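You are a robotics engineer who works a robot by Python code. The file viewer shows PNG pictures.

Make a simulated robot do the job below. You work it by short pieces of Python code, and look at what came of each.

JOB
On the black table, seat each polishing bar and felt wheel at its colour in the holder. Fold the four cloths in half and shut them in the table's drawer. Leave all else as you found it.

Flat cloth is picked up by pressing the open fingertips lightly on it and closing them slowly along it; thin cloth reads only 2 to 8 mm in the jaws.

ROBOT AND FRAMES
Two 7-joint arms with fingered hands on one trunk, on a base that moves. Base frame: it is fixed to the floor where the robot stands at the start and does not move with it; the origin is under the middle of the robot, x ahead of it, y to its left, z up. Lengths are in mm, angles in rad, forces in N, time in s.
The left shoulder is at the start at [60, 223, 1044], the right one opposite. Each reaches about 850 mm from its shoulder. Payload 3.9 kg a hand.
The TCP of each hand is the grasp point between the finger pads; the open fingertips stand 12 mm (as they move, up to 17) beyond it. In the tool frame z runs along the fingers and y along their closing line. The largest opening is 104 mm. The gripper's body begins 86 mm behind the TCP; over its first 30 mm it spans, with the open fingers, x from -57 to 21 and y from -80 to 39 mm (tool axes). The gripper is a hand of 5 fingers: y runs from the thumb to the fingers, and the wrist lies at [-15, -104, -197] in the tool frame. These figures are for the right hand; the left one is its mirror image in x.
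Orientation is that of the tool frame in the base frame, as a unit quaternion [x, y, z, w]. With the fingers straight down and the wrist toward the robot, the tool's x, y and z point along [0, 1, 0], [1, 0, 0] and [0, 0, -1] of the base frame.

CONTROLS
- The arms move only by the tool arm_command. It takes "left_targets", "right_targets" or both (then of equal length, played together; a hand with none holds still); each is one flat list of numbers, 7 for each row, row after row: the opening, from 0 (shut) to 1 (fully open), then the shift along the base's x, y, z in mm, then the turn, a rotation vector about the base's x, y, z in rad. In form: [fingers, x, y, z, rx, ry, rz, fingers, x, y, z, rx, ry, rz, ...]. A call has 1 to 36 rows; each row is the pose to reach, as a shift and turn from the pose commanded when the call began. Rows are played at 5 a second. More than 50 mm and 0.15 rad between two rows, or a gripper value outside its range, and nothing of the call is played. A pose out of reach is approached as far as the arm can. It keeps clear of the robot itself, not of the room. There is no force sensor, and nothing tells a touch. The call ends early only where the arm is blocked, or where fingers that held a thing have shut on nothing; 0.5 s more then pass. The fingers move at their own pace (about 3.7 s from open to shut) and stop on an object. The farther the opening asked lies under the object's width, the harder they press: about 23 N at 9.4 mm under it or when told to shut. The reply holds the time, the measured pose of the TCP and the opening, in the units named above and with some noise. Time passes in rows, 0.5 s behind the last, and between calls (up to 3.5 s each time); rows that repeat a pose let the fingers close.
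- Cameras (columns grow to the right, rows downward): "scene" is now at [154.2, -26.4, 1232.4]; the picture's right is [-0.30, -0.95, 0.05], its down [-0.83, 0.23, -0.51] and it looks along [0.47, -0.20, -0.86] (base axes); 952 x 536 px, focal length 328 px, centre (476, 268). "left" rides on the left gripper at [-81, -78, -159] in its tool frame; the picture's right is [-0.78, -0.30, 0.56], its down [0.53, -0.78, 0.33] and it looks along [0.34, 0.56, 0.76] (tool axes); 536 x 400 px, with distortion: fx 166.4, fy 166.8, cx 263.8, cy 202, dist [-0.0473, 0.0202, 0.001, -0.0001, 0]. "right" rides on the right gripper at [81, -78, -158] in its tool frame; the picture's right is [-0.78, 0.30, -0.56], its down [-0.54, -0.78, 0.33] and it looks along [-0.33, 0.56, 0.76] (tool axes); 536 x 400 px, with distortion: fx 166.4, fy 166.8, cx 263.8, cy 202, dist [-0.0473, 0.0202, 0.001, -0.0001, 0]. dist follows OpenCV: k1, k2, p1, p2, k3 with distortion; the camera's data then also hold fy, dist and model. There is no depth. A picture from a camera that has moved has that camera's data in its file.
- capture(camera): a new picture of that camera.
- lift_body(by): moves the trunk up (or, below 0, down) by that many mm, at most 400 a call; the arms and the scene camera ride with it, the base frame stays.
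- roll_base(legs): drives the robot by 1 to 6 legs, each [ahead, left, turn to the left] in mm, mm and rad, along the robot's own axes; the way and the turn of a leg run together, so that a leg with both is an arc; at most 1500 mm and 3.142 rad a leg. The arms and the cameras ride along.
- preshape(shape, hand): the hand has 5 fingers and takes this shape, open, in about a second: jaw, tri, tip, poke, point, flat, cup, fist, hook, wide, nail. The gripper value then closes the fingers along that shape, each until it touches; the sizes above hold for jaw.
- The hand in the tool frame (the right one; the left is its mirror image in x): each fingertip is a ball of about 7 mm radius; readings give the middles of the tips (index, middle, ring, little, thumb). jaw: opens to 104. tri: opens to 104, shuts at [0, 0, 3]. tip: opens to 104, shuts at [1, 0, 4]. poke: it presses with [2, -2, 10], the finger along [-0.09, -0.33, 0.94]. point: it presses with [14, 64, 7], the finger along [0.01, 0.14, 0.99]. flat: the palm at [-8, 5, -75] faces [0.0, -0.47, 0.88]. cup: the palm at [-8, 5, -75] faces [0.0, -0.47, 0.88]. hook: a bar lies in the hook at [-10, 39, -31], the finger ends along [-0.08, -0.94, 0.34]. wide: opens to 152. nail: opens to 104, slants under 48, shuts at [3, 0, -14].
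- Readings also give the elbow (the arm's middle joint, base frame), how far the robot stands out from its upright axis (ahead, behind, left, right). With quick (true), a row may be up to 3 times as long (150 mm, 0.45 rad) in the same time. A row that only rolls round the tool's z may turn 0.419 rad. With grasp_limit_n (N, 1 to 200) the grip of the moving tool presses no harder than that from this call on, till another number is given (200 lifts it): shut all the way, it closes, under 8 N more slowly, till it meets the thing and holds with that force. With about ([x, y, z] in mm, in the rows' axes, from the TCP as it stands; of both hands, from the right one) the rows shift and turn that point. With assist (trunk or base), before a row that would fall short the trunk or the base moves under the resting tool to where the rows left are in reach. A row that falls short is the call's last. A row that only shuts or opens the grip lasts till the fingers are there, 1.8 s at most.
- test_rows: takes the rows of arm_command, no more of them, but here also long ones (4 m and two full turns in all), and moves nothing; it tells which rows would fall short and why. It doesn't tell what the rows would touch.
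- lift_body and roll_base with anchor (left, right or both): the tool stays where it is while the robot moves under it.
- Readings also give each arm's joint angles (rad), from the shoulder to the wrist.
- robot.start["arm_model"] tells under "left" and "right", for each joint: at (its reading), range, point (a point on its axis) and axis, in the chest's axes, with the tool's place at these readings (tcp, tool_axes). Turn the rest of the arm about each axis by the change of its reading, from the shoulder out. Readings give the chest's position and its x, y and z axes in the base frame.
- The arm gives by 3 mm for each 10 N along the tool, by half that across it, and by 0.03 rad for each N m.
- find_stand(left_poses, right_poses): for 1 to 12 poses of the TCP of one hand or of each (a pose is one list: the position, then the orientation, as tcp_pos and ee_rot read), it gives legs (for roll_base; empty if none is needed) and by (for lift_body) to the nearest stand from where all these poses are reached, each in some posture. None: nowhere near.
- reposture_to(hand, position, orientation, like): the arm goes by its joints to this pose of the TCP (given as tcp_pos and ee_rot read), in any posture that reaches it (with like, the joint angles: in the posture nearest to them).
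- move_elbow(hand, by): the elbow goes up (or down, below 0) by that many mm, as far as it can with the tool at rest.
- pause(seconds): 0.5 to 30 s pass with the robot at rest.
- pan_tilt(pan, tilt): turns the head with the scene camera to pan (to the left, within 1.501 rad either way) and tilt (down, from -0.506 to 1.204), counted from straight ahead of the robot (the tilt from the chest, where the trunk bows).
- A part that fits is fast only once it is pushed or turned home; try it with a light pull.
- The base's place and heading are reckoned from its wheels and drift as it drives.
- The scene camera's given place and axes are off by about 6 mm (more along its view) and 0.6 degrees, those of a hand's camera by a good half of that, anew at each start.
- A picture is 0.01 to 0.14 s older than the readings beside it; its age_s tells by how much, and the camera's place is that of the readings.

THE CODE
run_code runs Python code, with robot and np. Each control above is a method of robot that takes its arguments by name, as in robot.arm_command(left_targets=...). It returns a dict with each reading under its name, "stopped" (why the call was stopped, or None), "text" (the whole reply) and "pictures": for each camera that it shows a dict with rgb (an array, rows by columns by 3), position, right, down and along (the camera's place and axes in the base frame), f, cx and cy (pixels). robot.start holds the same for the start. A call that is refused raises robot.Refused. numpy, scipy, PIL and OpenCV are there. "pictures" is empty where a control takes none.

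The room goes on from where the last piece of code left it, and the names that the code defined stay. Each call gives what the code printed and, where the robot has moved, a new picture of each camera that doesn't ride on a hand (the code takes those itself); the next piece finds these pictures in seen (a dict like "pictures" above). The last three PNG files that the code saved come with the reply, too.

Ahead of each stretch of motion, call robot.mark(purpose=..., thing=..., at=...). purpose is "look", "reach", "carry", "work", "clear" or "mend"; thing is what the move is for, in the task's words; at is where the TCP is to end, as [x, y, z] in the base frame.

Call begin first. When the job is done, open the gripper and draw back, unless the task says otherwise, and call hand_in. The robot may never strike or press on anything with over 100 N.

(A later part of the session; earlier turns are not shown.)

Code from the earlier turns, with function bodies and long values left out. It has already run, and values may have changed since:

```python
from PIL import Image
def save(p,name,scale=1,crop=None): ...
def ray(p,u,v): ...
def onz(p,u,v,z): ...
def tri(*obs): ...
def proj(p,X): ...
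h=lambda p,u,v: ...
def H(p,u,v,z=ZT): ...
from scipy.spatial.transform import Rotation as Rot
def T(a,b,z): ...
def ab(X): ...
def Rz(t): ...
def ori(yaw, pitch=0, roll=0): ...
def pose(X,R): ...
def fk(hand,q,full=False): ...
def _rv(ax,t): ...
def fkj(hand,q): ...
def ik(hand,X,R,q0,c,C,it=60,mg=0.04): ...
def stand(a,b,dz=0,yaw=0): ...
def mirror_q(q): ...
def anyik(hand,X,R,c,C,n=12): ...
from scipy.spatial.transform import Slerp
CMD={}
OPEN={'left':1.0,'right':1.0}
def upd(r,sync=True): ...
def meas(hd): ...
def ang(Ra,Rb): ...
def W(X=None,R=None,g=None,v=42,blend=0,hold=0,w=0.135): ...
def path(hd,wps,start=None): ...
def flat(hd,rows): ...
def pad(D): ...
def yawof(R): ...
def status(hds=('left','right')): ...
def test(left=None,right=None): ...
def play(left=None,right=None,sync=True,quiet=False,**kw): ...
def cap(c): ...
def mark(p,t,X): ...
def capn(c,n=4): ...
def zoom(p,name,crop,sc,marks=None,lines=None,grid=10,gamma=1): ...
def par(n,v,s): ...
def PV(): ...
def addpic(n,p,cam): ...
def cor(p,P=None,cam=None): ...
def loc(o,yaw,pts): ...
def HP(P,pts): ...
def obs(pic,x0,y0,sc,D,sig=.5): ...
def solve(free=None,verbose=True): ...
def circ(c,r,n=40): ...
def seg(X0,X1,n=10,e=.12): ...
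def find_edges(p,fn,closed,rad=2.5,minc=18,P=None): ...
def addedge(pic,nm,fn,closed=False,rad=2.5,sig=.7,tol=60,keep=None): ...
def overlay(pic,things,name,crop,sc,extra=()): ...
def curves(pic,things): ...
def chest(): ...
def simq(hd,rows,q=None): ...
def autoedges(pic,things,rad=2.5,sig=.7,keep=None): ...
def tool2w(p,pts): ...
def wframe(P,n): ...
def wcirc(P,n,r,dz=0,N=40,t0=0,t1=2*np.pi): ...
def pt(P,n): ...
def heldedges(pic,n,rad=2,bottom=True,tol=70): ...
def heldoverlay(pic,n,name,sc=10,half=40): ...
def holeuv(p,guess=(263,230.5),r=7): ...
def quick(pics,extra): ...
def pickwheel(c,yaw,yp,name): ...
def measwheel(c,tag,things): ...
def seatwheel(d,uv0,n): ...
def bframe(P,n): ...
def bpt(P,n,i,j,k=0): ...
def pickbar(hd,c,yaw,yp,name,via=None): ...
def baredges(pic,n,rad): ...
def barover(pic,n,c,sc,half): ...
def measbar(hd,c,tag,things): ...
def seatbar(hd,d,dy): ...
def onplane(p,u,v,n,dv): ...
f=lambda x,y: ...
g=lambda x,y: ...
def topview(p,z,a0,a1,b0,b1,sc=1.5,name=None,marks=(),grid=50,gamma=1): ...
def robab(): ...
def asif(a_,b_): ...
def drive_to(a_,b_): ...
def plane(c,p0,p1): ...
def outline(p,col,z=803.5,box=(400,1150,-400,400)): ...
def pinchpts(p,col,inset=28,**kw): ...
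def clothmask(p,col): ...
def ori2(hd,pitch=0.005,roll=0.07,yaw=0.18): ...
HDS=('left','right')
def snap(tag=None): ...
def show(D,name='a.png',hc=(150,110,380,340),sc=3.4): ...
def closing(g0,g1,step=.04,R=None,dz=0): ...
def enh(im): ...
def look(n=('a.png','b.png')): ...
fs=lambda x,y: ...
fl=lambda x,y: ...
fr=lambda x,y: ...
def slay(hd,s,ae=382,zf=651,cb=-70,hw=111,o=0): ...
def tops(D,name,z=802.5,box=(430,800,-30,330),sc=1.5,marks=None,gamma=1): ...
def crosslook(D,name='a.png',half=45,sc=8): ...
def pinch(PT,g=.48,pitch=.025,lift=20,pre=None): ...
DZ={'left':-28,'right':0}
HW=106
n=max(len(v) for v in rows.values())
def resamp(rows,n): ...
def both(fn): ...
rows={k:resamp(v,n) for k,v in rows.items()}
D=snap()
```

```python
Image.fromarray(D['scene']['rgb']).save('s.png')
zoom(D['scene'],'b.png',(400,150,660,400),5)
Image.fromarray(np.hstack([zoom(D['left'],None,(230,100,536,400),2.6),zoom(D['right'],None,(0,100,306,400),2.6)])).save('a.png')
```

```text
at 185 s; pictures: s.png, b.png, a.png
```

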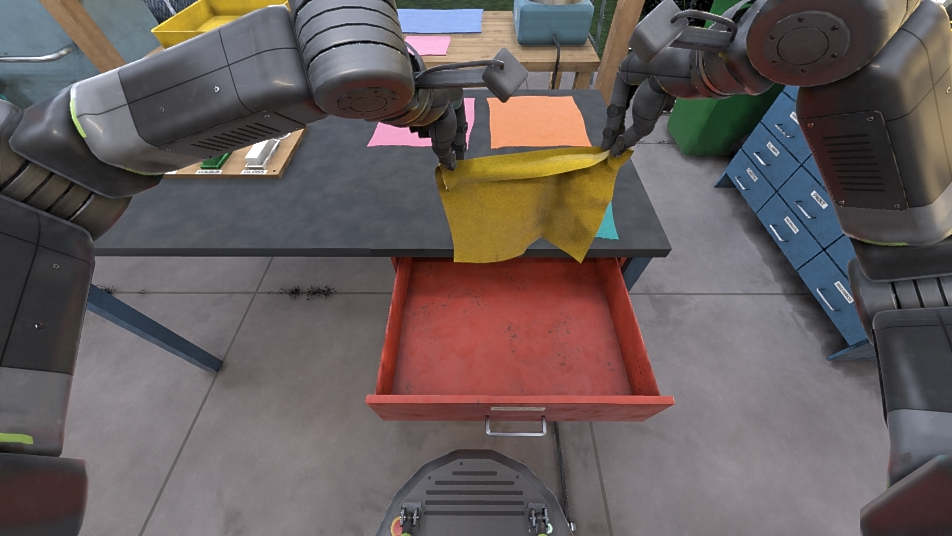

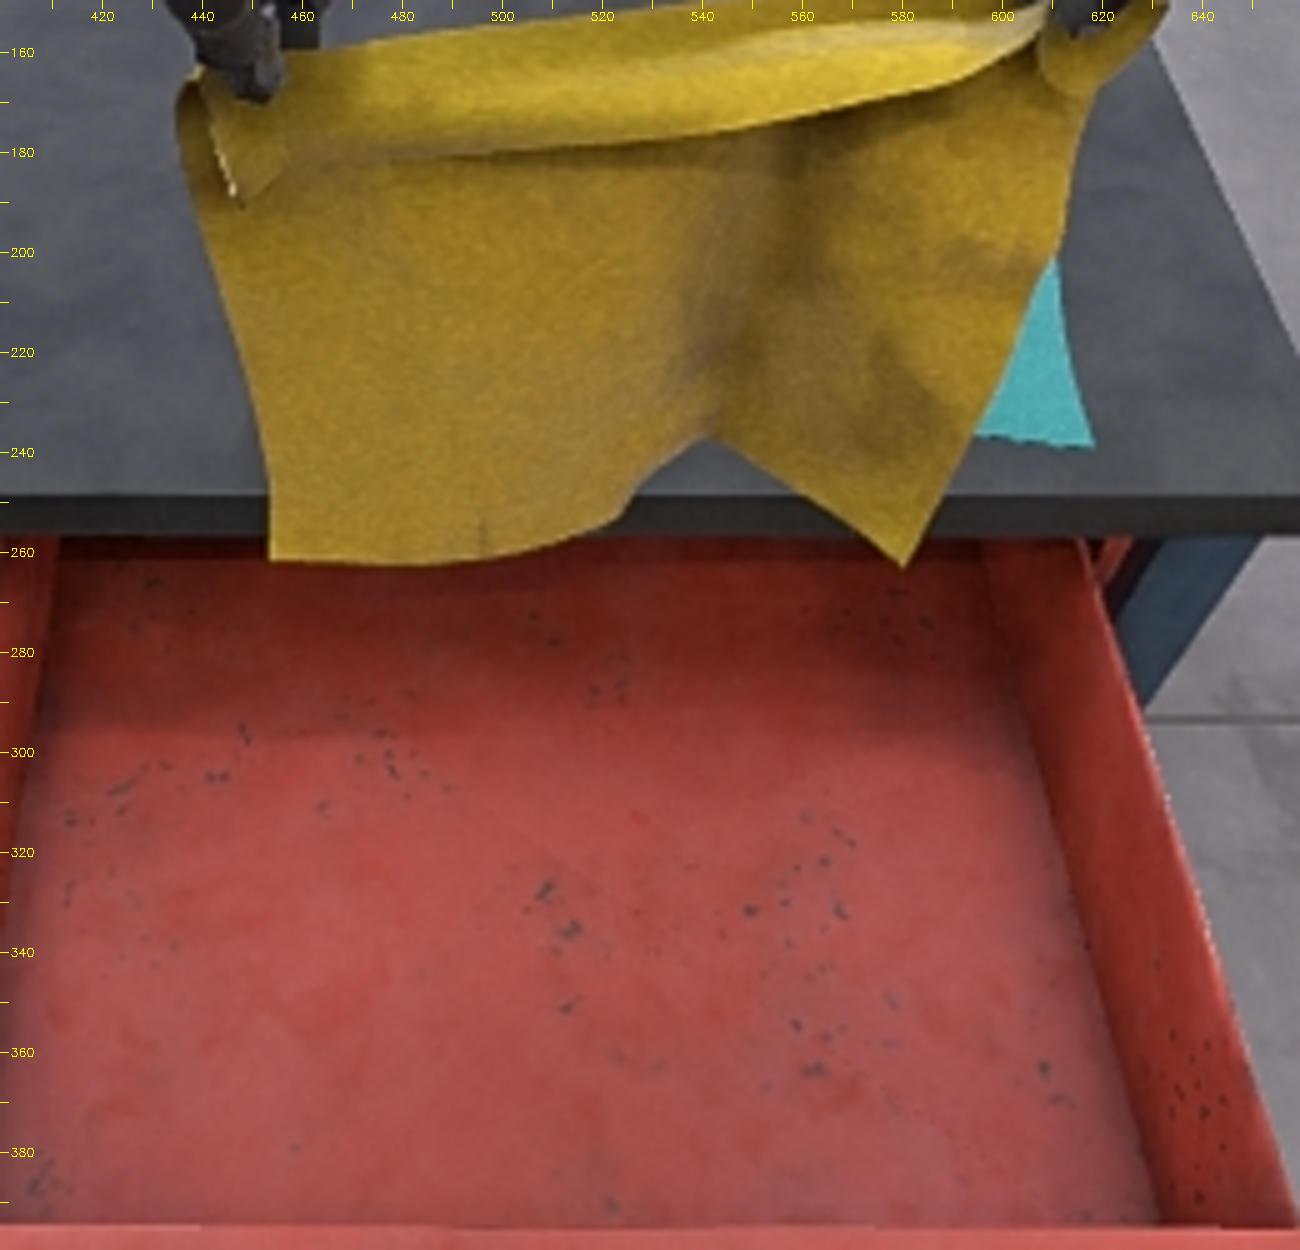

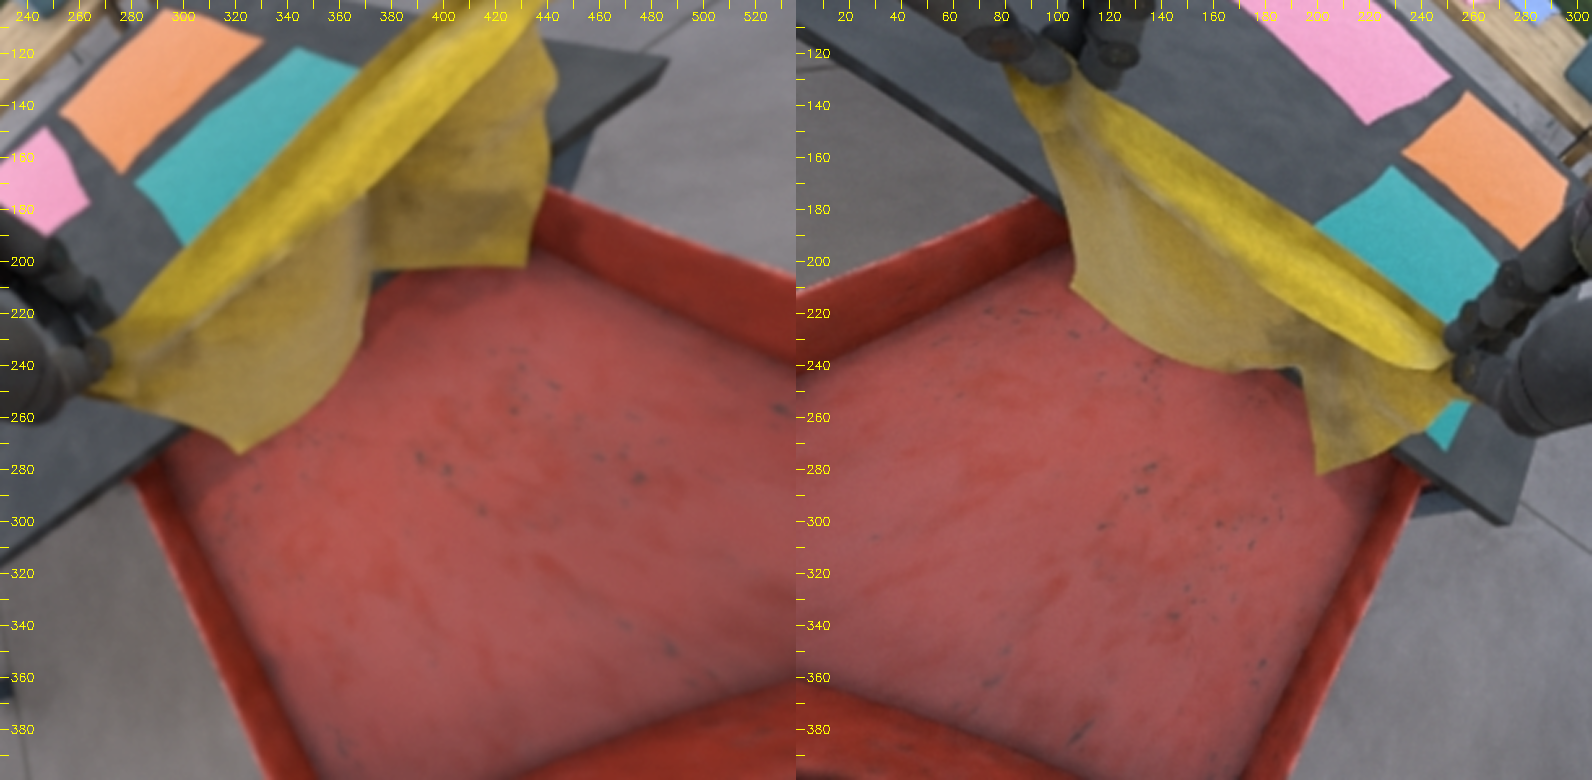

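```python
S_,L_,R_=[cor(D[c]) for c in('scene','left','right')]
for nm,o in dict(cl=[(S_,453.5,261.3),(L_,321.5,274),(R_,105,209.5)],cr=[(S_,580.3,262.5),(L_,431.7,202),(R_,200,282)],pleat=[(S_,541,237),(R_,193,241)],flapL=[(S_,447.5,190),(R_,104,162)]).items():
    X,e=tri(*o);print(nm,ab(X),e)
for uv in[(480,262.5),(500,260.5),(523,253),(530,244),(541,237),(560,249)]:print(uv,ab(onz(S_,*uv,820)))
```

```text
cl [386.6  39.8 835.2] [0.5, 1.0, 0.6]
cr [ 373.1 -187.1  850.5] [0.4, 0.8, 1.0]
pleat [ 431.6 -123.9  851.7] [0.5, 0.5]
flapL [395.4  35.5 987.2] [7.9, 7.9]
(480, 262.5) [395.2  -8.9 820. ]
(500, 260.5) [400.1 -47.  820. ]
(523, 253) [418.7 -92.2 820. ]
(530, 244) [ 441.6 -107.9  820. ]
(541, 237) [ 460.2 -131.7  820. ]
(560, 249) [ 429.  -165.3  820. ]
at 185 s; pictures: none, as the robot has not moved
```

```python
cb=-70;HW=106.7;DZ={'left':-13,'right':0}
rows=both(lambda hd,s:[W(T(399,cb+s*HW,990+DZ[hd]),ori2(hd,.15),v=20,blend=25),W(T(444,cb+s*HW,925+DZ[hd]),ori2(hd,.12),v=16,blend=20),W(T(446,cb+s*HW,886+DZ[hd]),ori2(hd,.1),v=12)])
if 'every row' in test(**rows):
    mark('work','yellow cloth: lay it folded in half in the drawer',T(446,cb+HW,873))
    play(**rows,sync=False)
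    D=snap();zoom(D['scene'],'b.png',(380,170,680,420),4.5)
    Image.fromarray(np.hstack([zoom(D['left'],None,(230,100,536,400),2.6),zoom(D['right'],None,(0,100,306,400),2.6)])).save('a.png')
```

```text
13 rows: every row is in reach
left fingertips at the last pose, as now bent (base frame): [[449.0, -46.0, 871.0], [453.0, -28.0, 871.0], [443.0, -4.0, 938.0], [446.0, 8.0, 941.0], [439.0, -34.0, 871.0]]
right fingertips at the last pose, as now bent (base frame): [[409.0, -236.0, 884.0], [411.0, -253.0, 883.0], [401.0, -274.0, 950.0], [399.0, -286.0, 953.0], [400.0, -246.0, 882.0]]
left: abz [444.4  33.2 874.7] yaw -0.185 zaxis [ 0.102 -0.071 -0.992] gap 1.4 q [1.408, 0.508, -1.463, 1.833, 0.674, -1.258, 1.229] elbow [ 224.3  368.4 1050. ] t 187.9
   meas-cmd [-1.6 -3.5  1.7] 0.0051
right: abz [ 444.5 -177.4  887. ] yaw 0.183 zaxis [ 0.102  0.075 -0.992] gap 0.0 q [0.927, 0.764, -0.782, 1.951, 0.709, -1.328, 0.707] elbow [ 134.2 -437.2  967. ] t 187.9
   meas-cmd [-1.5 -0.7  1. ] 0.0063
at 188 s; pictures: scene, b.png, a.png
```

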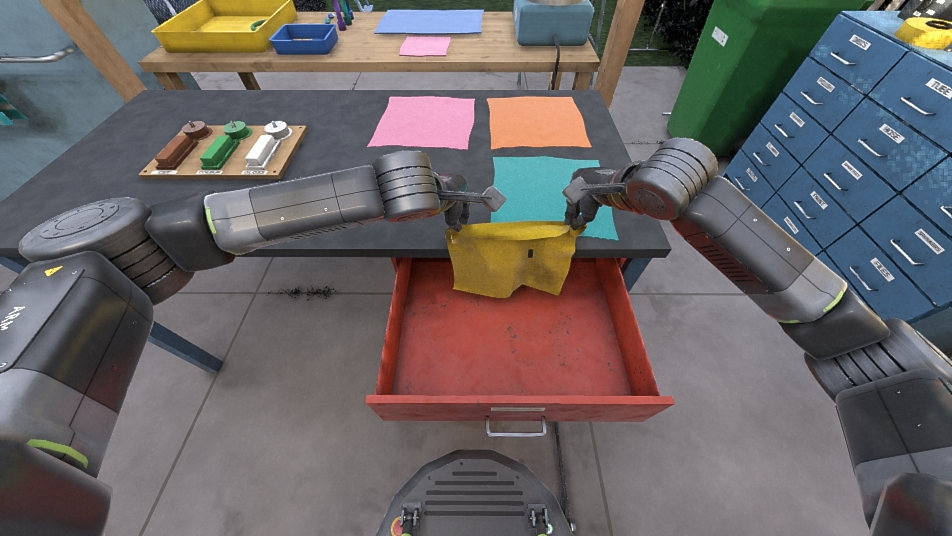

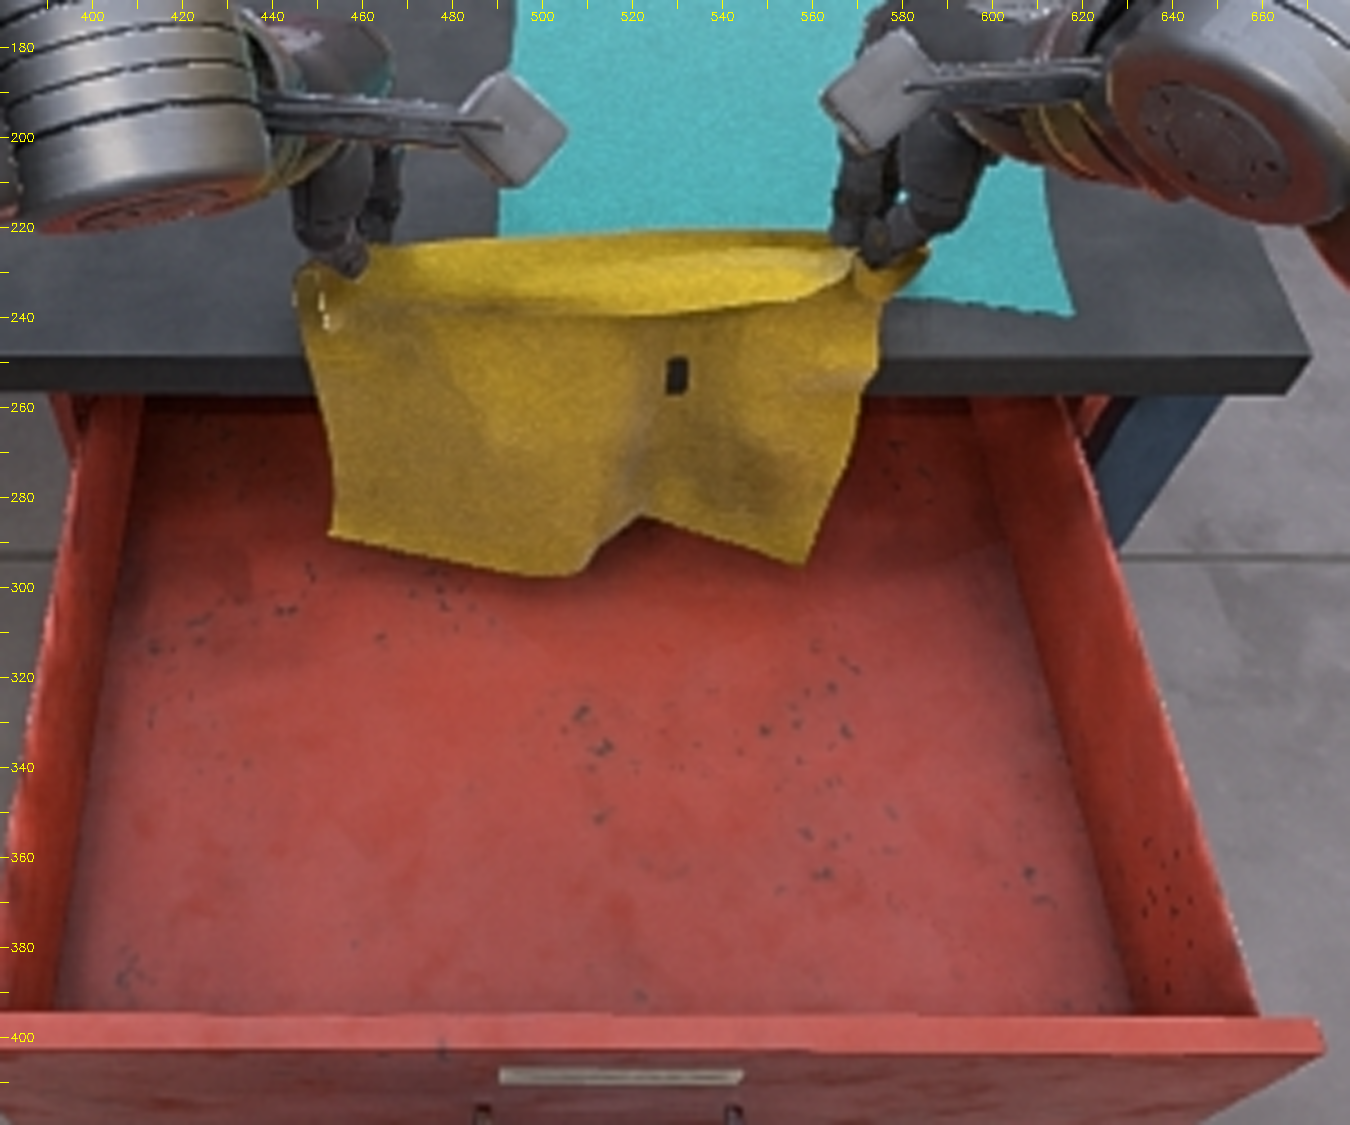

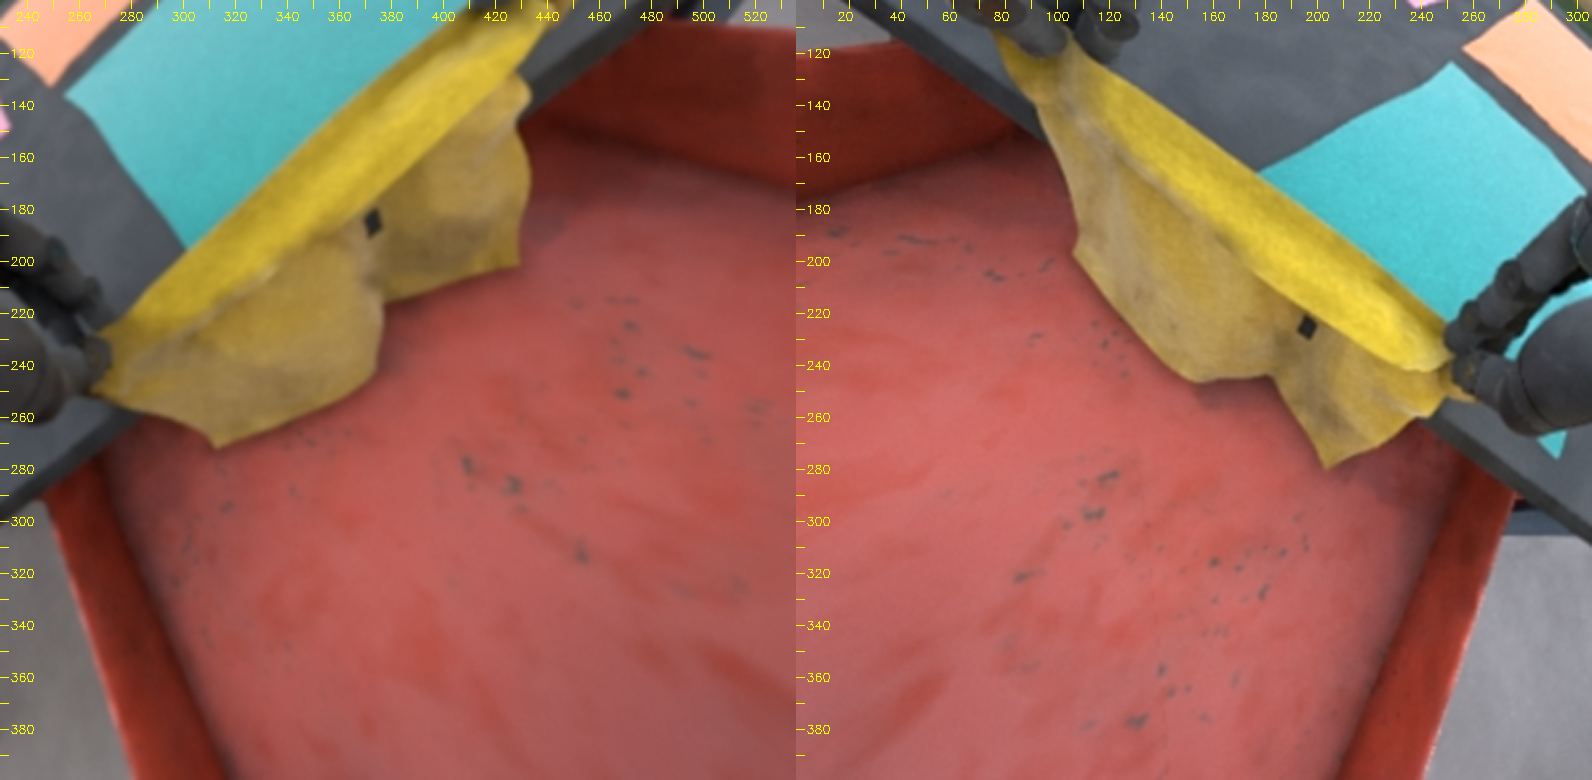

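```python
S_,L_,R_=[cor(D[c]) for c in('scene','left','right')]
for nm,o in dict(cl=[(S_,452.5,288.5),(L_,312.5,271),(R_,106.5,197)],cr=[(S_,558,295),(L_,428.5,201),(R_,203.5,280)],pleat=[(S_,522,284),(R_,183,244)],bulge=[(S_,506,297.5),(L_,373,243),(R_,153,246)],patch=[(S_,530,253),(L_,373,185),(R_,196,225)]).items():
    X,e=tri(*o);print(nm,ab(X),e)
```

```text
cl [440.5  54.7 659.7] [0.6, 1.1, 0.6]
cr [ 416.6 -189.5  670.4] [0.3, 0.3, 0.3]
pleat [ 453.  -111.5  660.4] [1.0, 1.0]
bulge [416.9 -71.9 659.3] [1.4, 1.6, 0.5]
patch [ 447.4 -112.9  786.9] [0.6, 0.8, 0.3]
at 188 s; pictures: none, as the robot has not moved
```

```python
rows=both(lambda hd,s:[W(T(405,cb+s*HW,868+DZ[hd]),ori2(hd,.05),v=14,blend=15),W(T(345,cb+s*HW,835+DZ[hd]),ori2(hd,-.05),v=16,blend=20),W(T(292,cb+s*HW,803+DZ[hd]),ori2(hd,-.16),v=16,blend=20),W(T(254,cb+s*HW,748+DZ[hd]),ori2(hd,-.25),v=16)])
if 'every row' in test(**rows):
    play(**rows,sync=False)
    D=snap();zoom(D['scene'],'b.png',(380,220,680,440),4.5)
    Image.fromarray(np.hstack([zoom(D['left'],None,(130,40,536,400),2),zoom(D['right'],None,(0,40,406,400),2)])).save('a.png')
```

```text
16 rows: every row is in reach
left fingertips at the last pose, as now bent (base frame): [[258.0, -15.0, 731.0], [262.0, 3.0, 731.0], [276.0, 23.0, 798.0], [279.0, 35.0, 801.0], [249.0, -3.0, 735.0]]
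right fingertips at the last pose, as now bent (base frame): [[219.0, -206.0, 748.0], [220.0, -222.0, 745.0], [233.0, -247.0, 810.0], [232.0, -259.0, 813.0], [210.0, -216.0, 748.0]]
left: abz [253.   33.7 736.9] yaw -0.183 zaxis [-0.242 -0.075 -0.968] gap 1.4 q [1.131, 0.564, -1.621, 2.114, 0.614, -1.36, 1.492] elbow [185.4 383.4 975. ] t 191.9
   meas-cmd [-1.  -3.   1.9] 0.0071
right: abz [ 252.3 -177.5  749.5] yaw 0.189 zaxis [-0.243  0.075 -0.967] gap 0.0 q [0.51, 0.948, -0.857, 2.258, 0.675, -1.335, 0.923] elbow [  36.5 -478.3  940. ] t 191.9
   meas-cmd [-1.7 -0.8  1.5] 0.0083
at 192 s; pictures: scene, b.png, a.png
```

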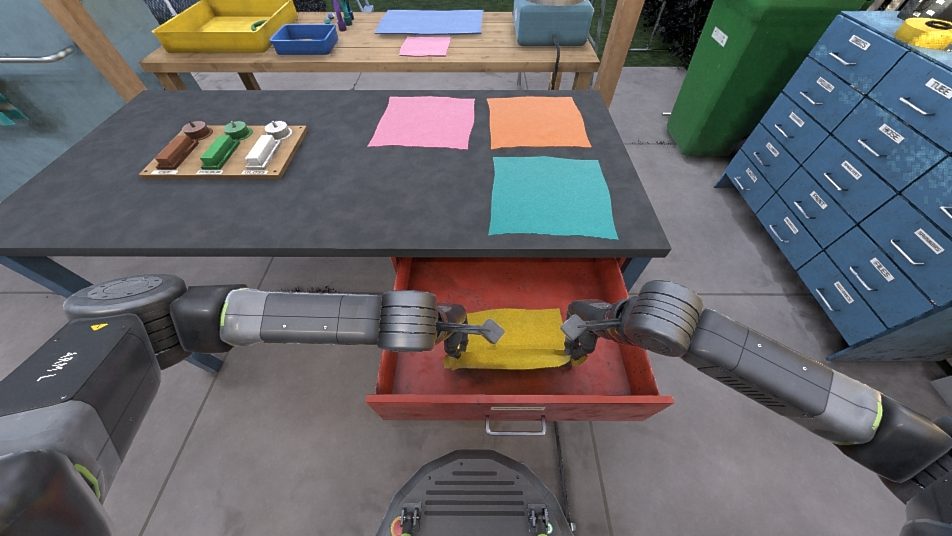

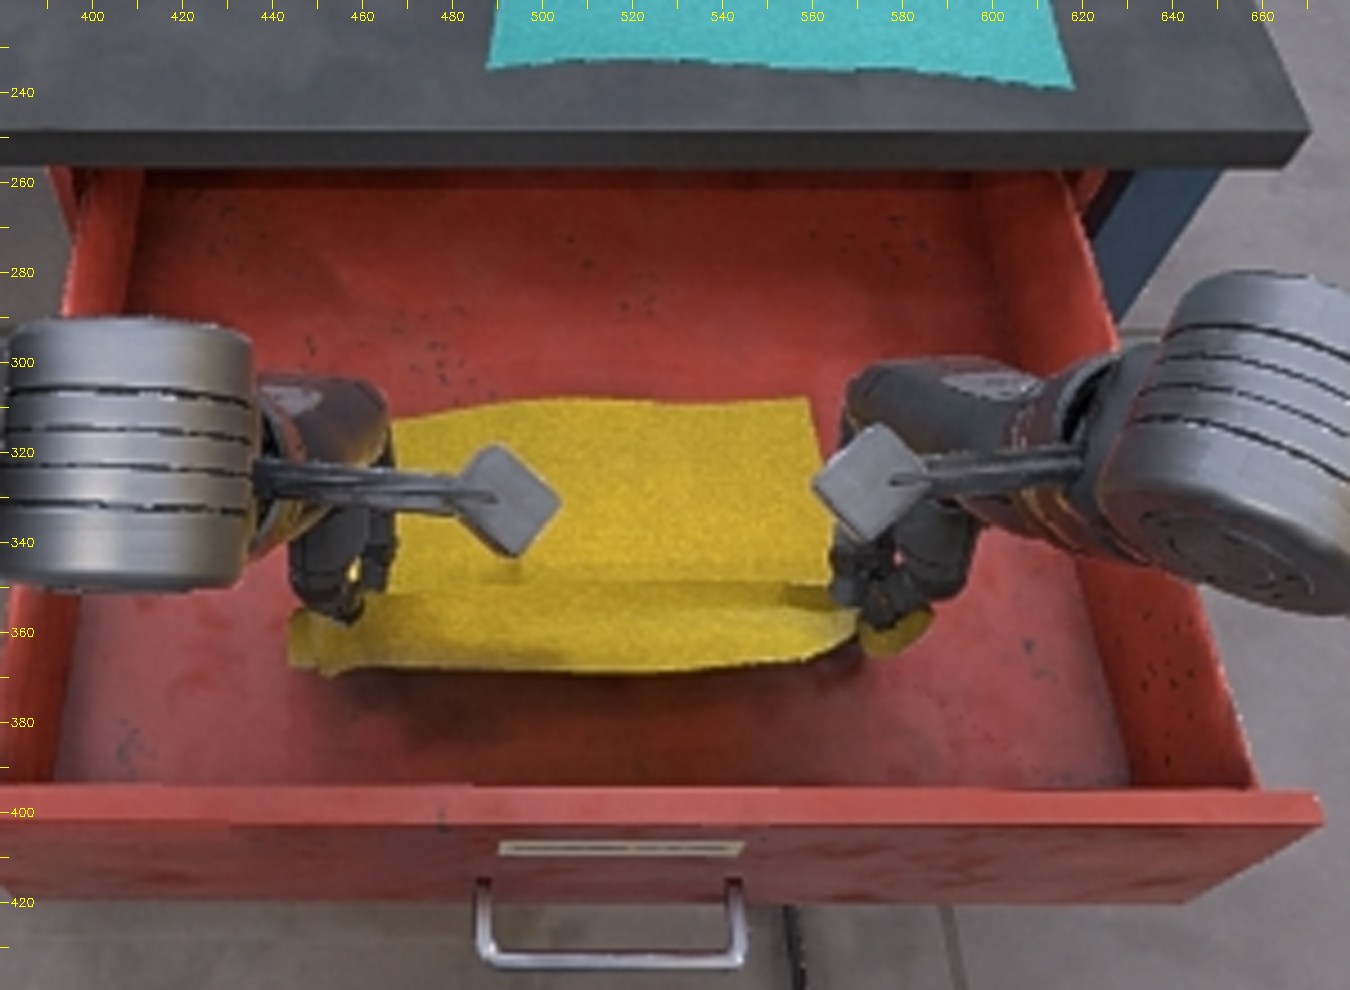

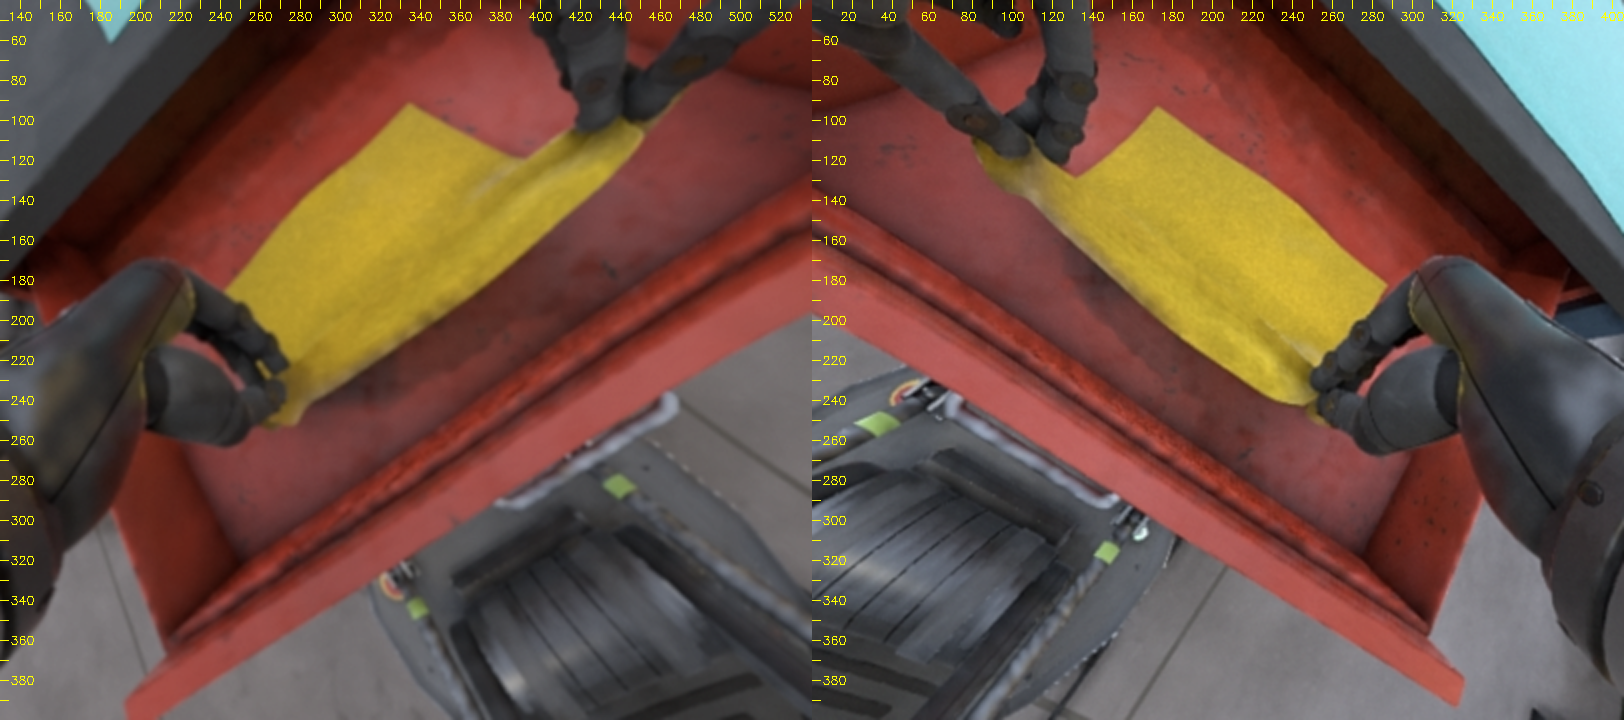

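```python
S_,L_,R_=[cor(D[c]) for c in('scene','left','right')]
X,e=tri((S_,559,308),(L_,334.5,92),(R_,287,182));print('cr',ab(X),e);zt=X[2]
print('cl',ab(onz(R_,172.5,93.5,zt)))
for uv in[(467,313.3),(480,311.3),(500,308),(520,308.5),(535,309.5)]:print(uv,ab(onz(S_,*uv,zt)))
tops(D,'a.png',z=zt,box=(180,460,-250,110),sc=1.5)
Image.fromarray(np.hstack([zoom(D['left'],None,(240,80,480,280),3.3,gamma=1.3),zoom(D['right'],None,(56,80,296,280),3.3,gamma=1.3)])).save('b.png')
```

```text
cr [ 396.  -194.   645.4] [0.0, 0.6, 0.6]
cl [374.6  72.1 645.4]
(467, 313.3) [381.1  19.8 645.4]
(480, 311.3) [386.5 -10.2 645.4]
(500, 308) [395.4 -56.8 645.4]
(520, 308.5) [ 394.3 -103.2  645.4]
(535, 309.5) [ 391.8 -137.8  645.4]
at 192 s; pictures: a.png, b.png
```

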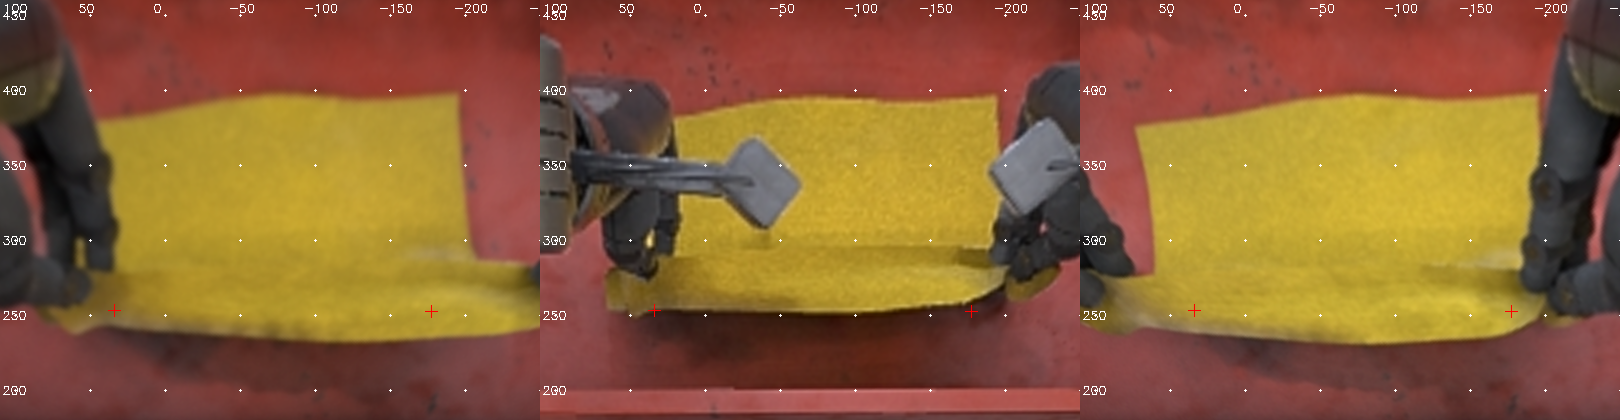

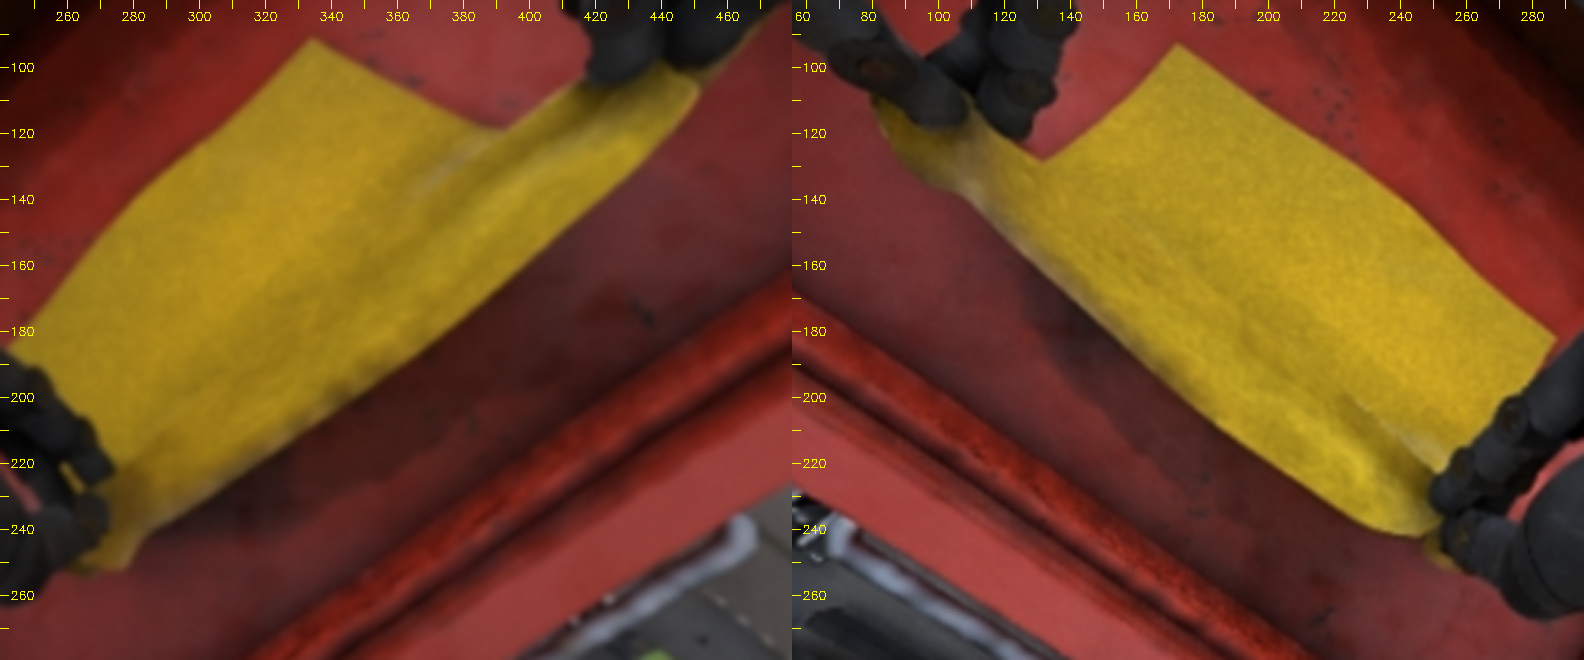

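```python
PF={'left':[(280,38,710),(308,40,687),(323.5,41.5,675)],'right':[(293,-174,718),(329,-171.5,690),(346.5,-170,675)]}
rows=both(lambda hd,s:[W(T(*PF[hd][0]),ori2(hd,-.15),v=14,blend=20),W(T(*PF[hd][1]),ori2(hd,-.05),v=13,blend=12),W(T(*PF[hd][2]),ori2(hd,.0),v=10)])
if 'every row' in test(**rows):
    play(**rows,sync=False)
    D=snap();zoom(D['scene'],'b.png',(400,260,660,400),5.5)
    Image.fromarray(np.hstack([zoom(D['left'],None,(220,60,480,300),3,gamma=1.3),zoom(D['right'],None,(56,60,316,300),3,gamma=1.3)])).save('a.png')
    tops(D,'c.png',z=648,box=(180,460,-250,110),sc=1.5)
```

```text
10 rows: every row is in reach
left fingertips at the last pose, as now bent (base frame): [[329.0, -22.0, 673.0], [333.0, -4.0, 672.0], [329.0, 19.0, 740.0], [332.0, 31.0, 743.0], [319.0, -10.0, 674.0]]
right fingertips at the last pose, as now bent (base frame): [[311.0, -214.0, 674.0], [314.0, -231.0, 672.0], [310.0, -252.0, 739.0], [308.0, -265.0, 742.0], [302.0, -224.0, 672.0]]
left: abz [323.   38.2 677.8] yaw -0.180 zaxis [ 0.001 -0.069 -0.998] gap 1.4 q [1.038, 0.534, -1.691, 1.89, 0.244, -1.168, 1.513] elbow [173.5 375.4 949. ] t 194.4
   meas-cmd [-0.5 -3.3  2.8] 0.001
right: abz [ 345.6 -170.9  676.9] yaw 0.186 zaxis [-0.002  0.08  -0.997] gap 0.0 q [0.475, 0.794, -0.92, 1.923, 0.353, -0.99, 0.864] elbow [  43.1 -443.8  902. ] t 194.4
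   meas-cmd [-0.9 -0.9  1.9] 0.0122
at 194 s; pictures: scene, b.png, a.png, c.png
```

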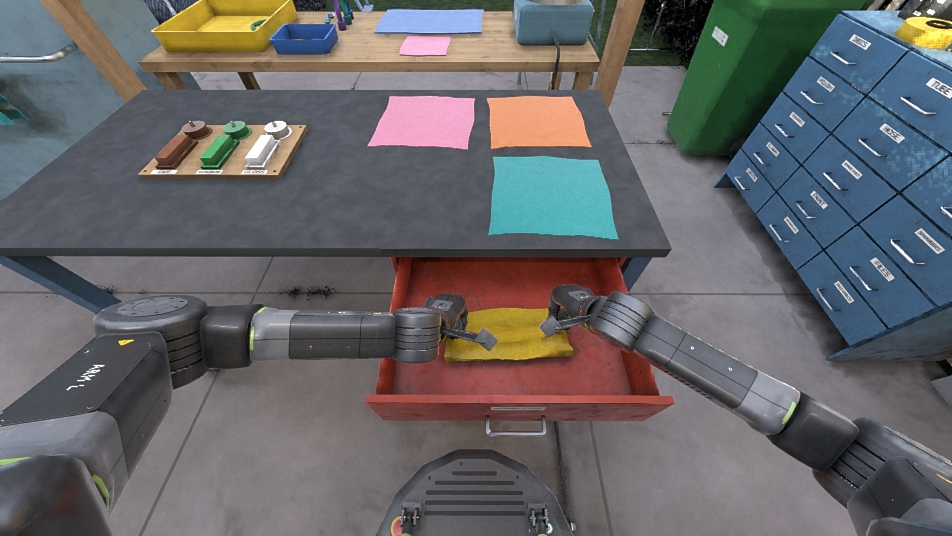

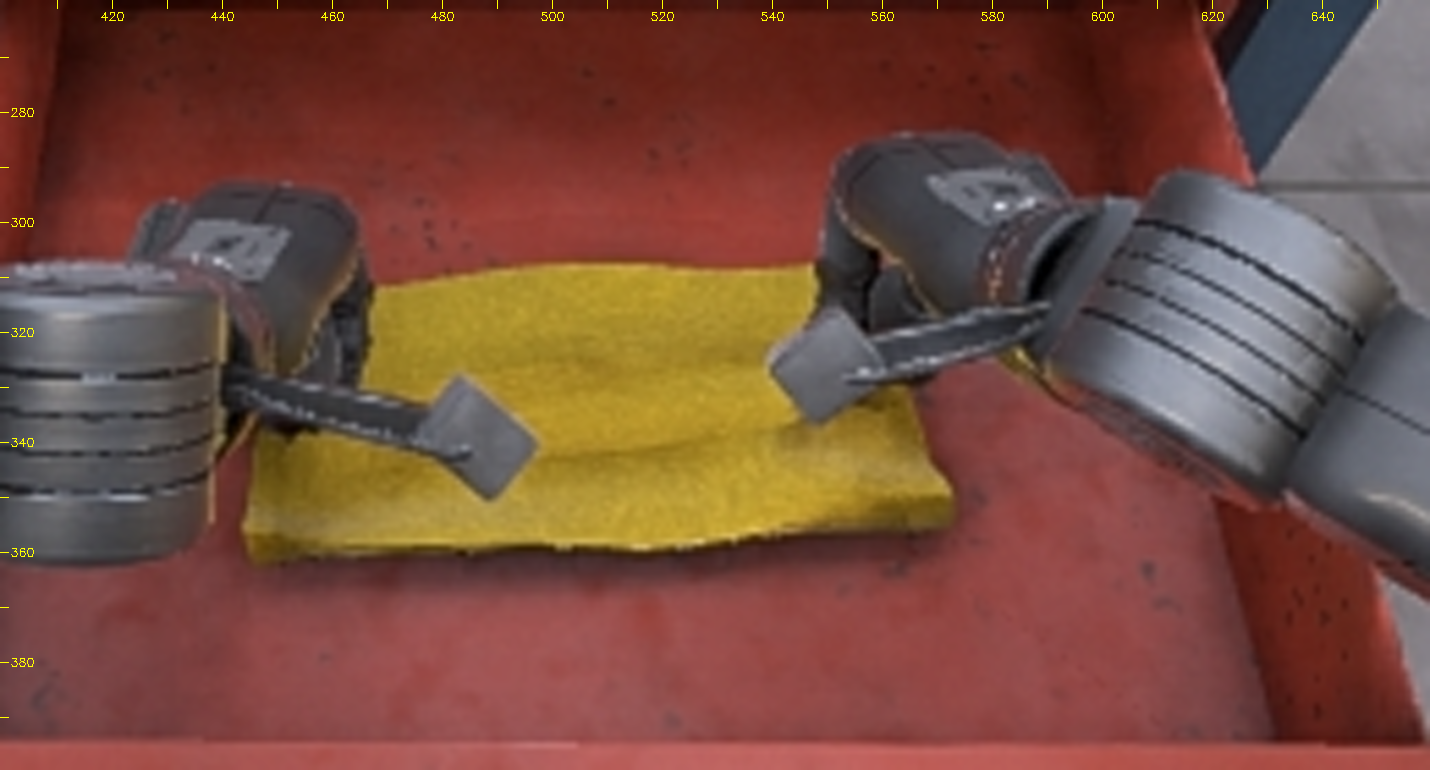

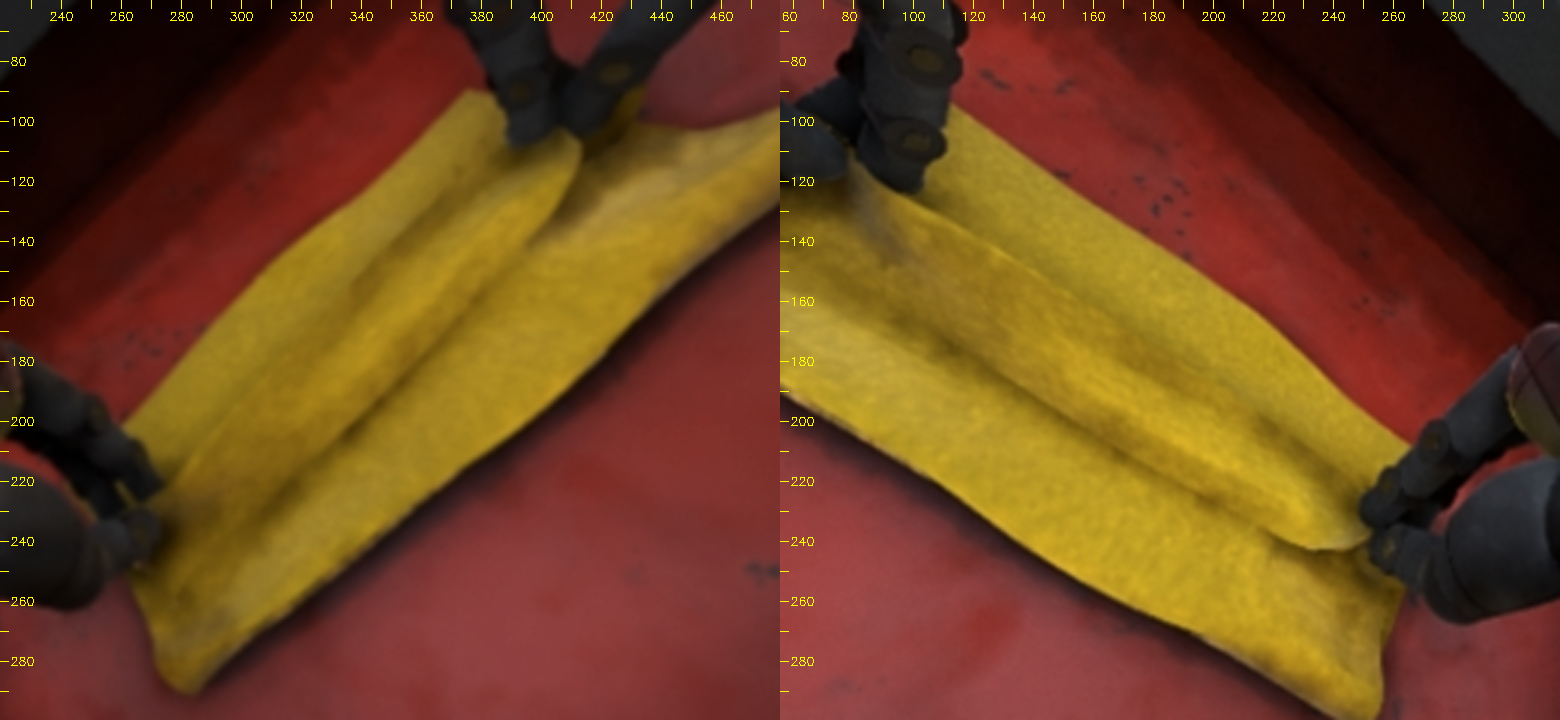

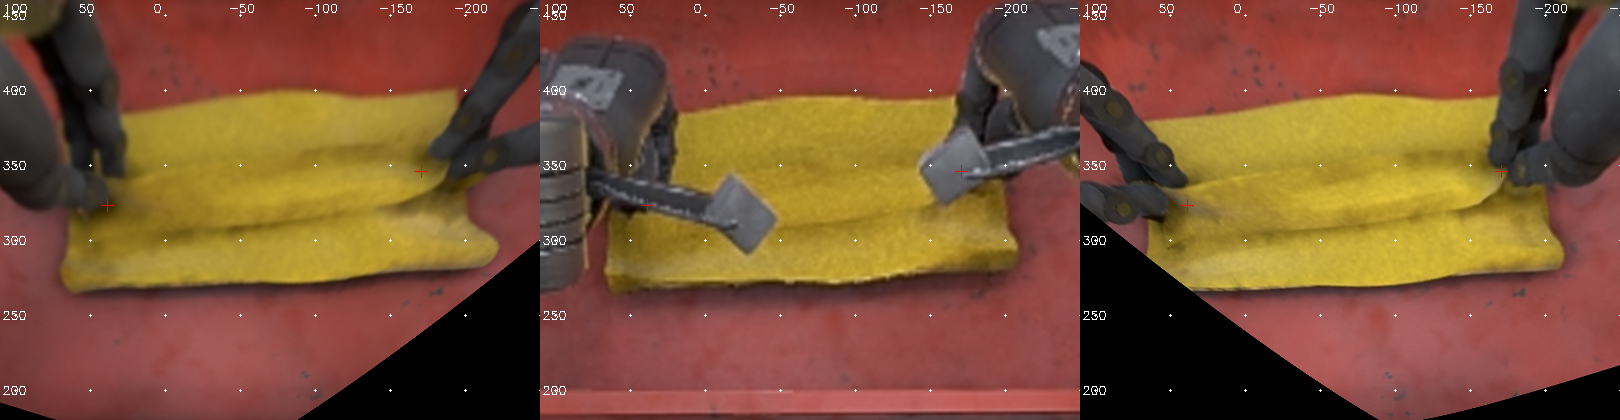

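```python
PF={'left':[(285,37,712),(256,35,730),(227,33,710)],'right':[(305,-174,720),(274,-177,744),(244,-178.5,728)]}
rows=both(lambda hd,s:[W(T(*PF[hd][0]),ori2(hd,-.1),v=15,blend=15),W(T(*PF[hd][1]),ori2(hd,-.2),v=14,blend=10),W(T(*PF[hd][2]),ori2(hd,-.27),v=12)])
PG={'left':[(258,35.5,708),(283,38,692),(297,39.5,675)],'right':[(280,-175.5,720),(312,-172.5,697),(328,-171,676)]}
rows2={hd:path(hd,[W(T(*PG[hd][0]),ori2(hd,-.2),v=13,blend=15),W(T(*PG[hd][1]),ori2(hd,-.12),v=12,blend=10),W(T(*PG[hd][2]),ori2(hd,-.08),v=9)],start=rows[hd][-1]) for hd in HDS}
n=max(len(v) for v in rows2.values());rows={hd:rows[hd]+[rows[hd][-1]]+resamp(rows2[hd],n) if False else rows[hd]+[rows[hd][-1]]+rows2[hd]+[rows2[hd][-1]]*(n-len(rows2[hd])) for hd in HDS}
if 'every row' in test(**rows):
    mark('mend','yellow cloth: shift the fold to the middle',T(297,39.5,675))
    play(**rows,sync=False)
    D=snap();zoom(D['scene'],'b.png',(400,260,660,400),5.5)
    Image.fromarray(np.hstack([zoom(D['left'],None,(220,60,480,300),3,gamma=1.3),zoom(D['right'],None,(56,60,316,300),3,gamma=1.3)])).save('a.png')
    tops(D,'c.png',z=648,box=(180,460,-250,110),sc=1.5)
```

```text
21 rows: every row is in reach
left fingertips at the last pose, as now bent (base frame): [[302.0, -19.0, 672.0], [306.0, -2.0, 672.0], [308.0, 21.0, 740.0], [311.0, 33.0, 743.0], [292.0, -7.0, 674.0]]
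right fingertips at the last pose, as now bent (base frame): [[293.0, -212.0, 675.0], [295.0, -229.0, 673.0], [297.0, -251.0, 740.0], [295.0, -264.0, 743.0], [284.0, -222.0, 674.0]]
left: abz [295.6  36.4 677.5] yaw -0.182 zaxis [-0.081 -0.074 -0.994] gap 1.4 q [1.026, 0.545, -1.679, 1.941, 0.321, -1.203, 1.497] elbow [171.1 378.  947. ] t 199.1
   meas-cmd [-1.4 -3.1  2.5] 0.0048
right: abz [ 326.2 -171.4  677.4] yaw 0.185 zaxis [-0.083  0.073 -0.994] gap 0.0 q [0.483, 0.81, -0.923, 1.957, 0.429, -1.063, 0.853] elbow [  43.8 -447.7  905. ] t 199.1
   meas-cmd [-1.8 -0.4  1.4] 0.0068
at 199 s; pictures: scene, b.png, a.png, c.png
```

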